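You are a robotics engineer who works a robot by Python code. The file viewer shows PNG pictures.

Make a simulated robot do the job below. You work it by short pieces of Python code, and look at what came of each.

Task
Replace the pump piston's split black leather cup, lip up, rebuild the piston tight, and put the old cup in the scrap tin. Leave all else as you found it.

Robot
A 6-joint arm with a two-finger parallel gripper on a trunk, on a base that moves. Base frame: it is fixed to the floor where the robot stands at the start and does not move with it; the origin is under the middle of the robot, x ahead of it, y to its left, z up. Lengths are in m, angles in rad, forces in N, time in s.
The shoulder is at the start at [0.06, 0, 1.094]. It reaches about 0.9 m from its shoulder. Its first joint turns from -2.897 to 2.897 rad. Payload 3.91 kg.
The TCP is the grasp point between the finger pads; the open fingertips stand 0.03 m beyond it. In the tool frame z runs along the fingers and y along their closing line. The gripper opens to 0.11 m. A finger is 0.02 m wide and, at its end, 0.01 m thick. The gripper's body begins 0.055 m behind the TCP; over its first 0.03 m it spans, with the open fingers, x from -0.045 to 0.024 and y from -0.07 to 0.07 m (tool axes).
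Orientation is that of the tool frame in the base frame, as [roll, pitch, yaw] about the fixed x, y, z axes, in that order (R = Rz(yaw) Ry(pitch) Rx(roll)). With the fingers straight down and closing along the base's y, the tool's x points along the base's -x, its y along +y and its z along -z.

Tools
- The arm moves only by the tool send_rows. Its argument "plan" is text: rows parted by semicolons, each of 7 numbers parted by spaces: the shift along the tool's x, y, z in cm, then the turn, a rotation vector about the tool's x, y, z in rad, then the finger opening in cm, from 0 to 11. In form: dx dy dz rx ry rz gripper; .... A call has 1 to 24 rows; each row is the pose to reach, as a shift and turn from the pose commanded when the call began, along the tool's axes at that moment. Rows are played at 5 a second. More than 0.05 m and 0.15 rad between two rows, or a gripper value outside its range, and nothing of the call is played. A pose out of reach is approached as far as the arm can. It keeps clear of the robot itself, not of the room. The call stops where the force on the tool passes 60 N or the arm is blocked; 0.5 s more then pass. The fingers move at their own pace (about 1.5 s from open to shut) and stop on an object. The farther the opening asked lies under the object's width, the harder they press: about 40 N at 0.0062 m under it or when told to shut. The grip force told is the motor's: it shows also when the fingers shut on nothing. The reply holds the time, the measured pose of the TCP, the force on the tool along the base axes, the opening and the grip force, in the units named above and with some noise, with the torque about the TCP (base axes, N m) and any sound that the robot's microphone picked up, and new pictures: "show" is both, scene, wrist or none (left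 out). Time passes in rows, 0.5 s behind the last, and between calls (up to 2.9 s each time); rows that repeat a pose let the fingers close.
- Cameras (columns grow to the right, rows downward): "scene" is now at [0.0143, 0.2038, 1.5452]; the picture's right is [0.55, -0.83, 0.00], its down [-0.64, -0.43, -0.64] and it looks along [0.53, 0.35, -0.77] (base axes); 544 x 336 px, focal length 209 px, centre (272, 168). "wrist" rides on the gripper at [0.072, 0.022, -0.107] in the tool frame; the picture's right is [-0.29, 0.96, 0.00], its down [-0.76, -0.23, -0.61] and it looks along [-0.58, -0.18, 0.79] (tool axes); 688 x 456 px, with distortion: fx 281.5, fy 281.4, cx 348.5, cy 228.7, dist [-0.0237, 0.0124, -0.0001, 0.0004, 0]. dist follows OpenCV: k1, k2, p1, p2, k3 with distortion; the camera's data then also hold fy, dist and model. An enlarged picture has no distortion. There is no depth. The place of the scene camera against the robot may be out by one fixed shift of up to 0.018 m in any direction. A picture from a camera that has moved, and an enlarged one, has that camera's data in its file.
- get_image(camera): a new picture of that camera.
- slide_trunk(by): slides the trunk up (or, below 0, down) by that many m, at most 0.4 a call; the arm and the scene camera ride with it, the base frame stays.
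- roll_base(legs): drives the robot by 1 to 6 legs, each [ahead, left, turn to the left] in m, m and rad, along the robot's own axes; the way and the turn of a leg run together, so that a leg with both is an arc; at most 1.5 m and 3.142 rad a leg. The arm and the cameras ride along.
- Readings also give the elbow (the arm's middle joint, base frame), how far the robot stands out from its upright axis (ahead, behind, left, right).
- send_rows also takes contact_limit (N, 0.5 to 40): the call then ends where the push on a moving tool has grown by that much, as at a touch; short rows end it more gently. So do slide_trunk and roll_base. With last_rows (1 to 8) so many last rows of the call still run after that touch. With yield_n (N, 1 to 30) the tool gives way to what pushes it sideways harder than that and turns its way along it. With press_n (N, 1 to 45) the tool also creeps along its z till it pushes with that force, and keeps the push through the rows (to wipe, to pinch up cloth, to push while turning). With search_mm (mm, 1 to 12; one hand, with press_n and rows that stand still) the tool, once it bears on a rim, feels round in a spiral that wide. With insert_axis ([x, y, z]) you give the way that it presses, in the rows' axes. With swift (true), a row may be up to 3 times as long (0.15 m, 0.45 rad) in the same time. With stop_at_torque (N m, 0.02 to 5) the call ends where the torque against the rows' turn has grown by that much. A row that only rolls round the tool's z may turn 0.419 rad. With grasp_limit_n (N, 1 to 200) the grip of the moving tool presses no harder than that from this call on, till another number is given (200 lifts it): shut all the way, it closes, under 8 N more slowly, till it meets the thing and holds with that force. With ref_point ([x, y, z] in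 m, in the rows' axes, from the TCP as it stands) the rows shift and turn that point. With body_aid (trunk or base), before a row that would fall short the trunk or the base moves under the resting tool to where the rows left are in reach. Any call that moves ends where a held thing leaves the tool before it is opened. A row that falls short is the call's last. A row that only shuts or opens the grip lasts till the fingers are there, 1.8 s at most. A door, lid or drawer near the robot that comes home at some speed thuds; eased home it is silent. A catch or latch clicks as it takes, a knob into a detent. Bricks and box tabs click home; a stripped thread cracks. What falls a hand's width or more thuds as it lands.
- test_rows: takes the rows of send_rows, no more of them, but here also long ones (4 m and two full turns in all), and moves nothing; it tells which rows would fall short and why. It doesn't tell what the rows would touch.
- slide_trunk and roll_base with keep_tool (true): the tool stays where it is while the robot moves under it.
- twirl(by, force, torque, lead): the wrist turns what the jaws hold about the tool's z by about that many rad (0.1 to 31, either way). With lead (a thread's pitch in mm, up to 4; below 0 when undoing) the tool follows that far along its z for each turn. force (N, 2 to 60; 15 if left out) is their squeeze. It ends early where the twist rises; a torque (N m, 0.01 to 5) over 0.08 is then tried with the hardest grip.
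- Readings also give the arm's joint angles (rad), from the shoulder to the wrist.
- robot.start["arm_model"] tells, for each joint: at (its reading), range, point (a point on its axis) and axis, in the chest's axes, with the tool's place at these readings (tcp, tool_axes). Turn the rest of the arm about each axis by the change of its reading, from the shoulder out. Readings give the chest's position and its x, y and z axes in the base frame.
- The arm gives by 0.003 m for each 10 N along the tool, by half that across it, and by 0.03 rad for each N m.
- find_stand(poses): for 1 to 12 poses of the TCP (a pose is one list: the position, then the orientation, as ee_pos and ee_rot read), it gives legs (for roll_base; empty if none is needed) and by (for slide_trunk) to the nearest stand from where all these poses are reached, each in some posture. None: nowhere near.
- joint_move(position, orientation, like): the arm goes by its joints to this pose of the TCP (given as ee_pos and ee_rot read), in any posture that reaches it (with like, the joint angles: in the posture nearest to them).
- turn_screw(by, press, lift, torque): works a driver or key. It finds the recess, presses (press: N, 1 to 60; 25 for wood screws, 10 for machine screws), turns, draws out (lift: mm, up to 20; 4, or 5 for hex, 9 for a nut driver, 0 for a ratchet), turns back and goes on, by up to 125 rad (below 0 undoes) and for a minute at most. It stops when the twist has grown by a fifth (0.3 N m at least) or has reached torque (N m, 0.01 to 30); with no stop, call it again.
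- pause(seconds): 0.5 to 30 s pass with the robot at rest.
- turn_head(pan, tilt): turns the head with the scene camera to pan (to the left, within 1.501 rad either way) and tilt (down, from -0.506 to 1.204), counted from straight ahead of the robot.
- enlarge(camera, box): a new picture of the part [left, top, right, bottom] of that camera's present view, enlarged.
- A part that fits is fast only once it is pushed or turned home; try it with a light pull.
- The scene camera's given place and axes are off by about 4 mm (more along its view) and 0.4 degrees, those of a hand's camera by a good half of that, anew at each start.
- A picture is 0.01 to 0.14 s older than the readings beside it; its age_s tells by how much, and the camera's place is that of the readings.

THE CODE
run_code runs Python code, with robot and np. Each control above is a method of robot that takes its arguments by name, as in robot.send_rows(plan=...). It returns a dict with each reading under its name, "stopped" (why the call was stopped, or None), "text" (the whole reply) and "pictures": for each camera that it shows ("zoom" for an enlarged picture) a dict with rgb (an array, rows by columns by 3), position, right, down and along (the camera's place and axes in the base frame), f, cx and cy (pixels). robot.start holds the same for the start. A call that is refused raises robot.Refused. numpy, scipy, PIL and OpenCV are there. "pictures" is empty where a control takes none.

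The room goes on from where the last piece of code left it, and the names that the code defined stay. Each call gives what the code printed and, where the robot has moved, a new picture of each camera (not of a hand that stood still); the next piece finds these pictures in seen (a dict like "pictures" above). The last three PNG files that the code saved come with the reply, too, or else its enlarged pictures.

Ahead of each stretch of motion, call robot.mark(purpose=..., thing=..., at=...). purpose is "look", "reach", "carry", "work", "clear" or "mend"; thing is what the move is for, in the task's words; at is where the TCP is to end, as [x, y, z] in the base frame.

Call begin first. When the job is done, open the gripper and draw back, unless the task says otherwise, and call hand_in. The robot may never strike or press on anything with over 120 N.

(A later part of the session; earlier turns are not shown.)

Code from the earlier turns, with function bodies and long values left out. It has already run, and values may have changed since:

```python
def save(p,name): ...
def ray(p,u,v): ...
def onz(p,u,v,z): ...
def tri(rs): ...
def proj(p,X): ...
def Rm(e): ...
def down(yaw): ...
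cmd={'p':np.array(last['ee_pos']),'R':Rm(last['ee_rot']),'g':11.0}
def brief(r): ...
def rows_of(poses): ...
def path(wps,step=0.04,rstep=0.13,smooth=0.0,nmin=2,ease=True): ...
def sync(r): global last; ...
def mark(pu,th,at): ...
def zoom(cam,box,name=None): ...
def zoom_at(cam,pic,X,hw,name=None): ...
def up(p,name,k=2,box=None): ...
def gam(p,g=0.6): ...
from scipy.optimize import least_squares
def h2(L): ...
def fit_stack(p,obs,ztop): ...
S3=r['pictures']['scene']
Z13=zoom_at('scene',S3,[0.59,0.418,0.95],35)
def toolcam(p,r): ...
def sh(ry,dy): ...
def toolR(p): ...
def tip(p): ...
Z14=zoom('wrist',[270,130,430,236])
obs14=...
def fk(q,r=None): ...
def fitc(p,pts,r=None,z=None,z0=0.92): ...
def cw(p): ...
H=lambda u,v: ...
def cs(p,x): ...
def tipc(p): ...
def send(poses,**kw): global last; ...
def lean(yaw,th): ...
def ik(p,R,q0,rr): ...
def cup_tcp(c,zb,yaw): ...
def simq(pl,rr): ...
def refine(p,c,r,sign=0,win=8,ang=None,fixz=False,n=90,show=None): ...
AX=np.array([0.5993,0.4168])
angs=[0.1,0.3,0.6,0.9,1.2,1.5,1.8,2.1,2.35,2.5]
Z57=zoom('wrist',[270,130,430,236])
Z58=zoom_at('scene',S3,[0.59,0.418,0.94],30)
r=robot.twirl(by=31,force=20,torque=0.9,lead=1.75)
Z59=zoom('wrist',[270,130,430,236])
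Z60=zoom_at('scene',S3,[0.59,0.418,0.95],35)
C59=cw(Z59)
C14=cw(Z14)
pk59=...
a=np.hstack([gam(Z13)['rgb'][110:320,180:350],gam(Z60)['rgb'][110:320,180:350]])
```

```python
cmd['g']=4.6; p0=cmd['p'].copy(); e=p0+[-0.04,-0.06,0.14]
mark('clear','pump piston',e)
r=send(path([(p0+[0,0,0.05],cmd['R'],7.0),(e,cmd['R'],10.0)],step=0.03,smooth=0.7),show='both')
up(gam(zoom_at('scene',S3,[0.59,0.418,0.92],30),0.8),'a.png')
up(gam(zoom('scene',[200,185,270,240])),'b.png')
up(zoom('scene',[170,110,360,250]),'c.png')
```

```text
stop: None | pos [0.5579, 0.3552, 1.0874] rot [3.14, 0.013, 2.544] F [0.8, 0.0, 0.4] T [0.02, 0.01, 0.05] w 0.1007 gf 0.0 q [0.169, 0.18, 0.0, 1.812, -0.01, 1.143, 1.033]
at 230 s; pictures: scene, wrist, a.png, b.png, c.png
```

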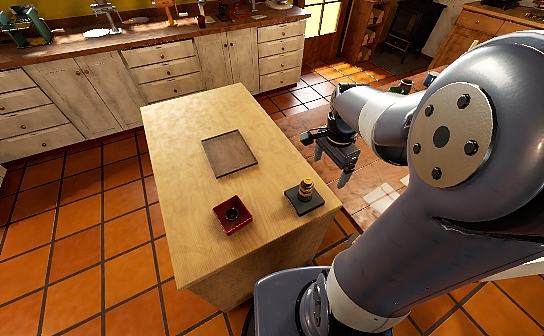

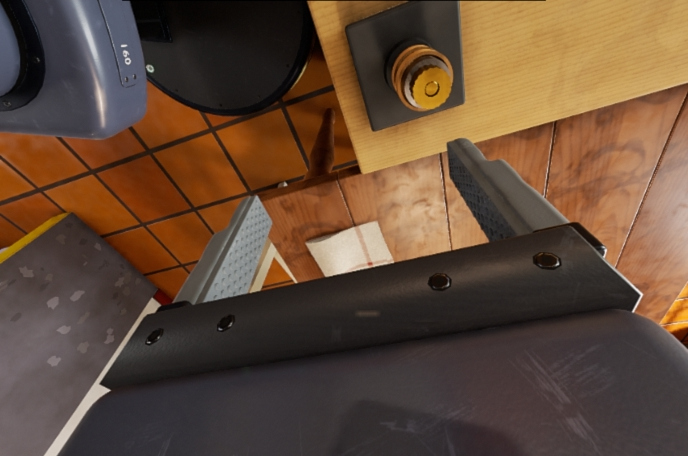

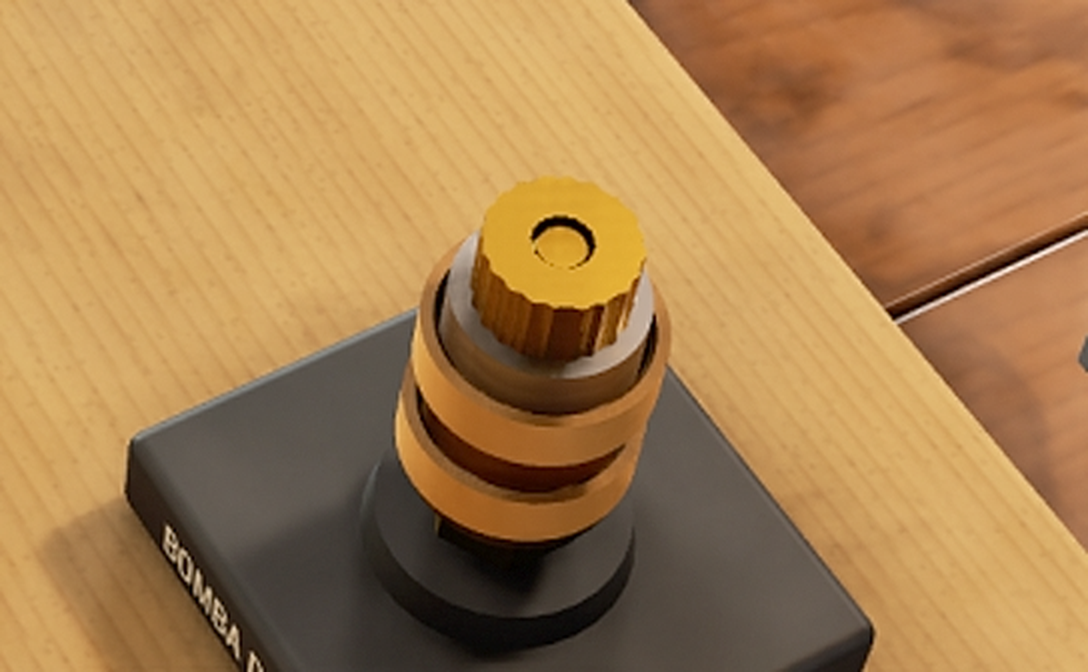

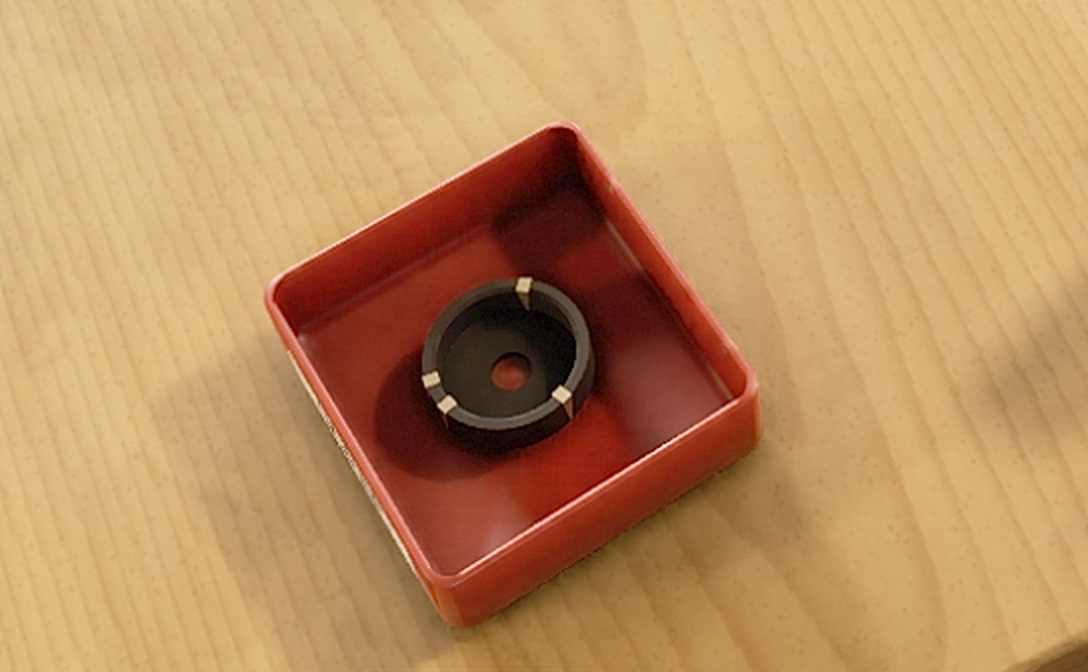

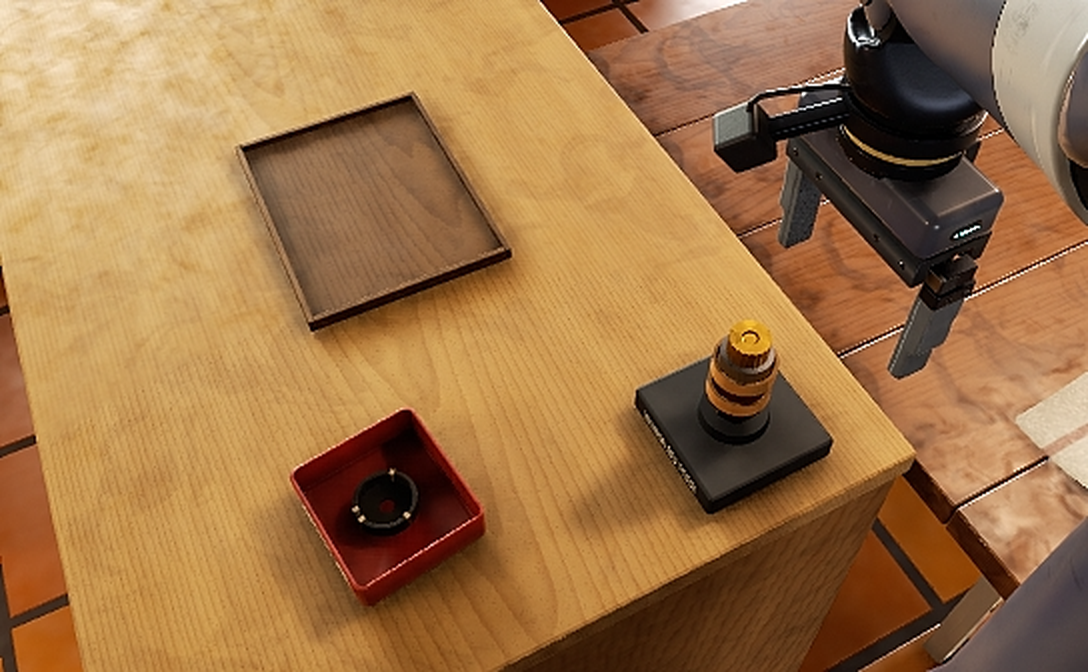

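Request:
hand_in()

```text
Handed in.
```

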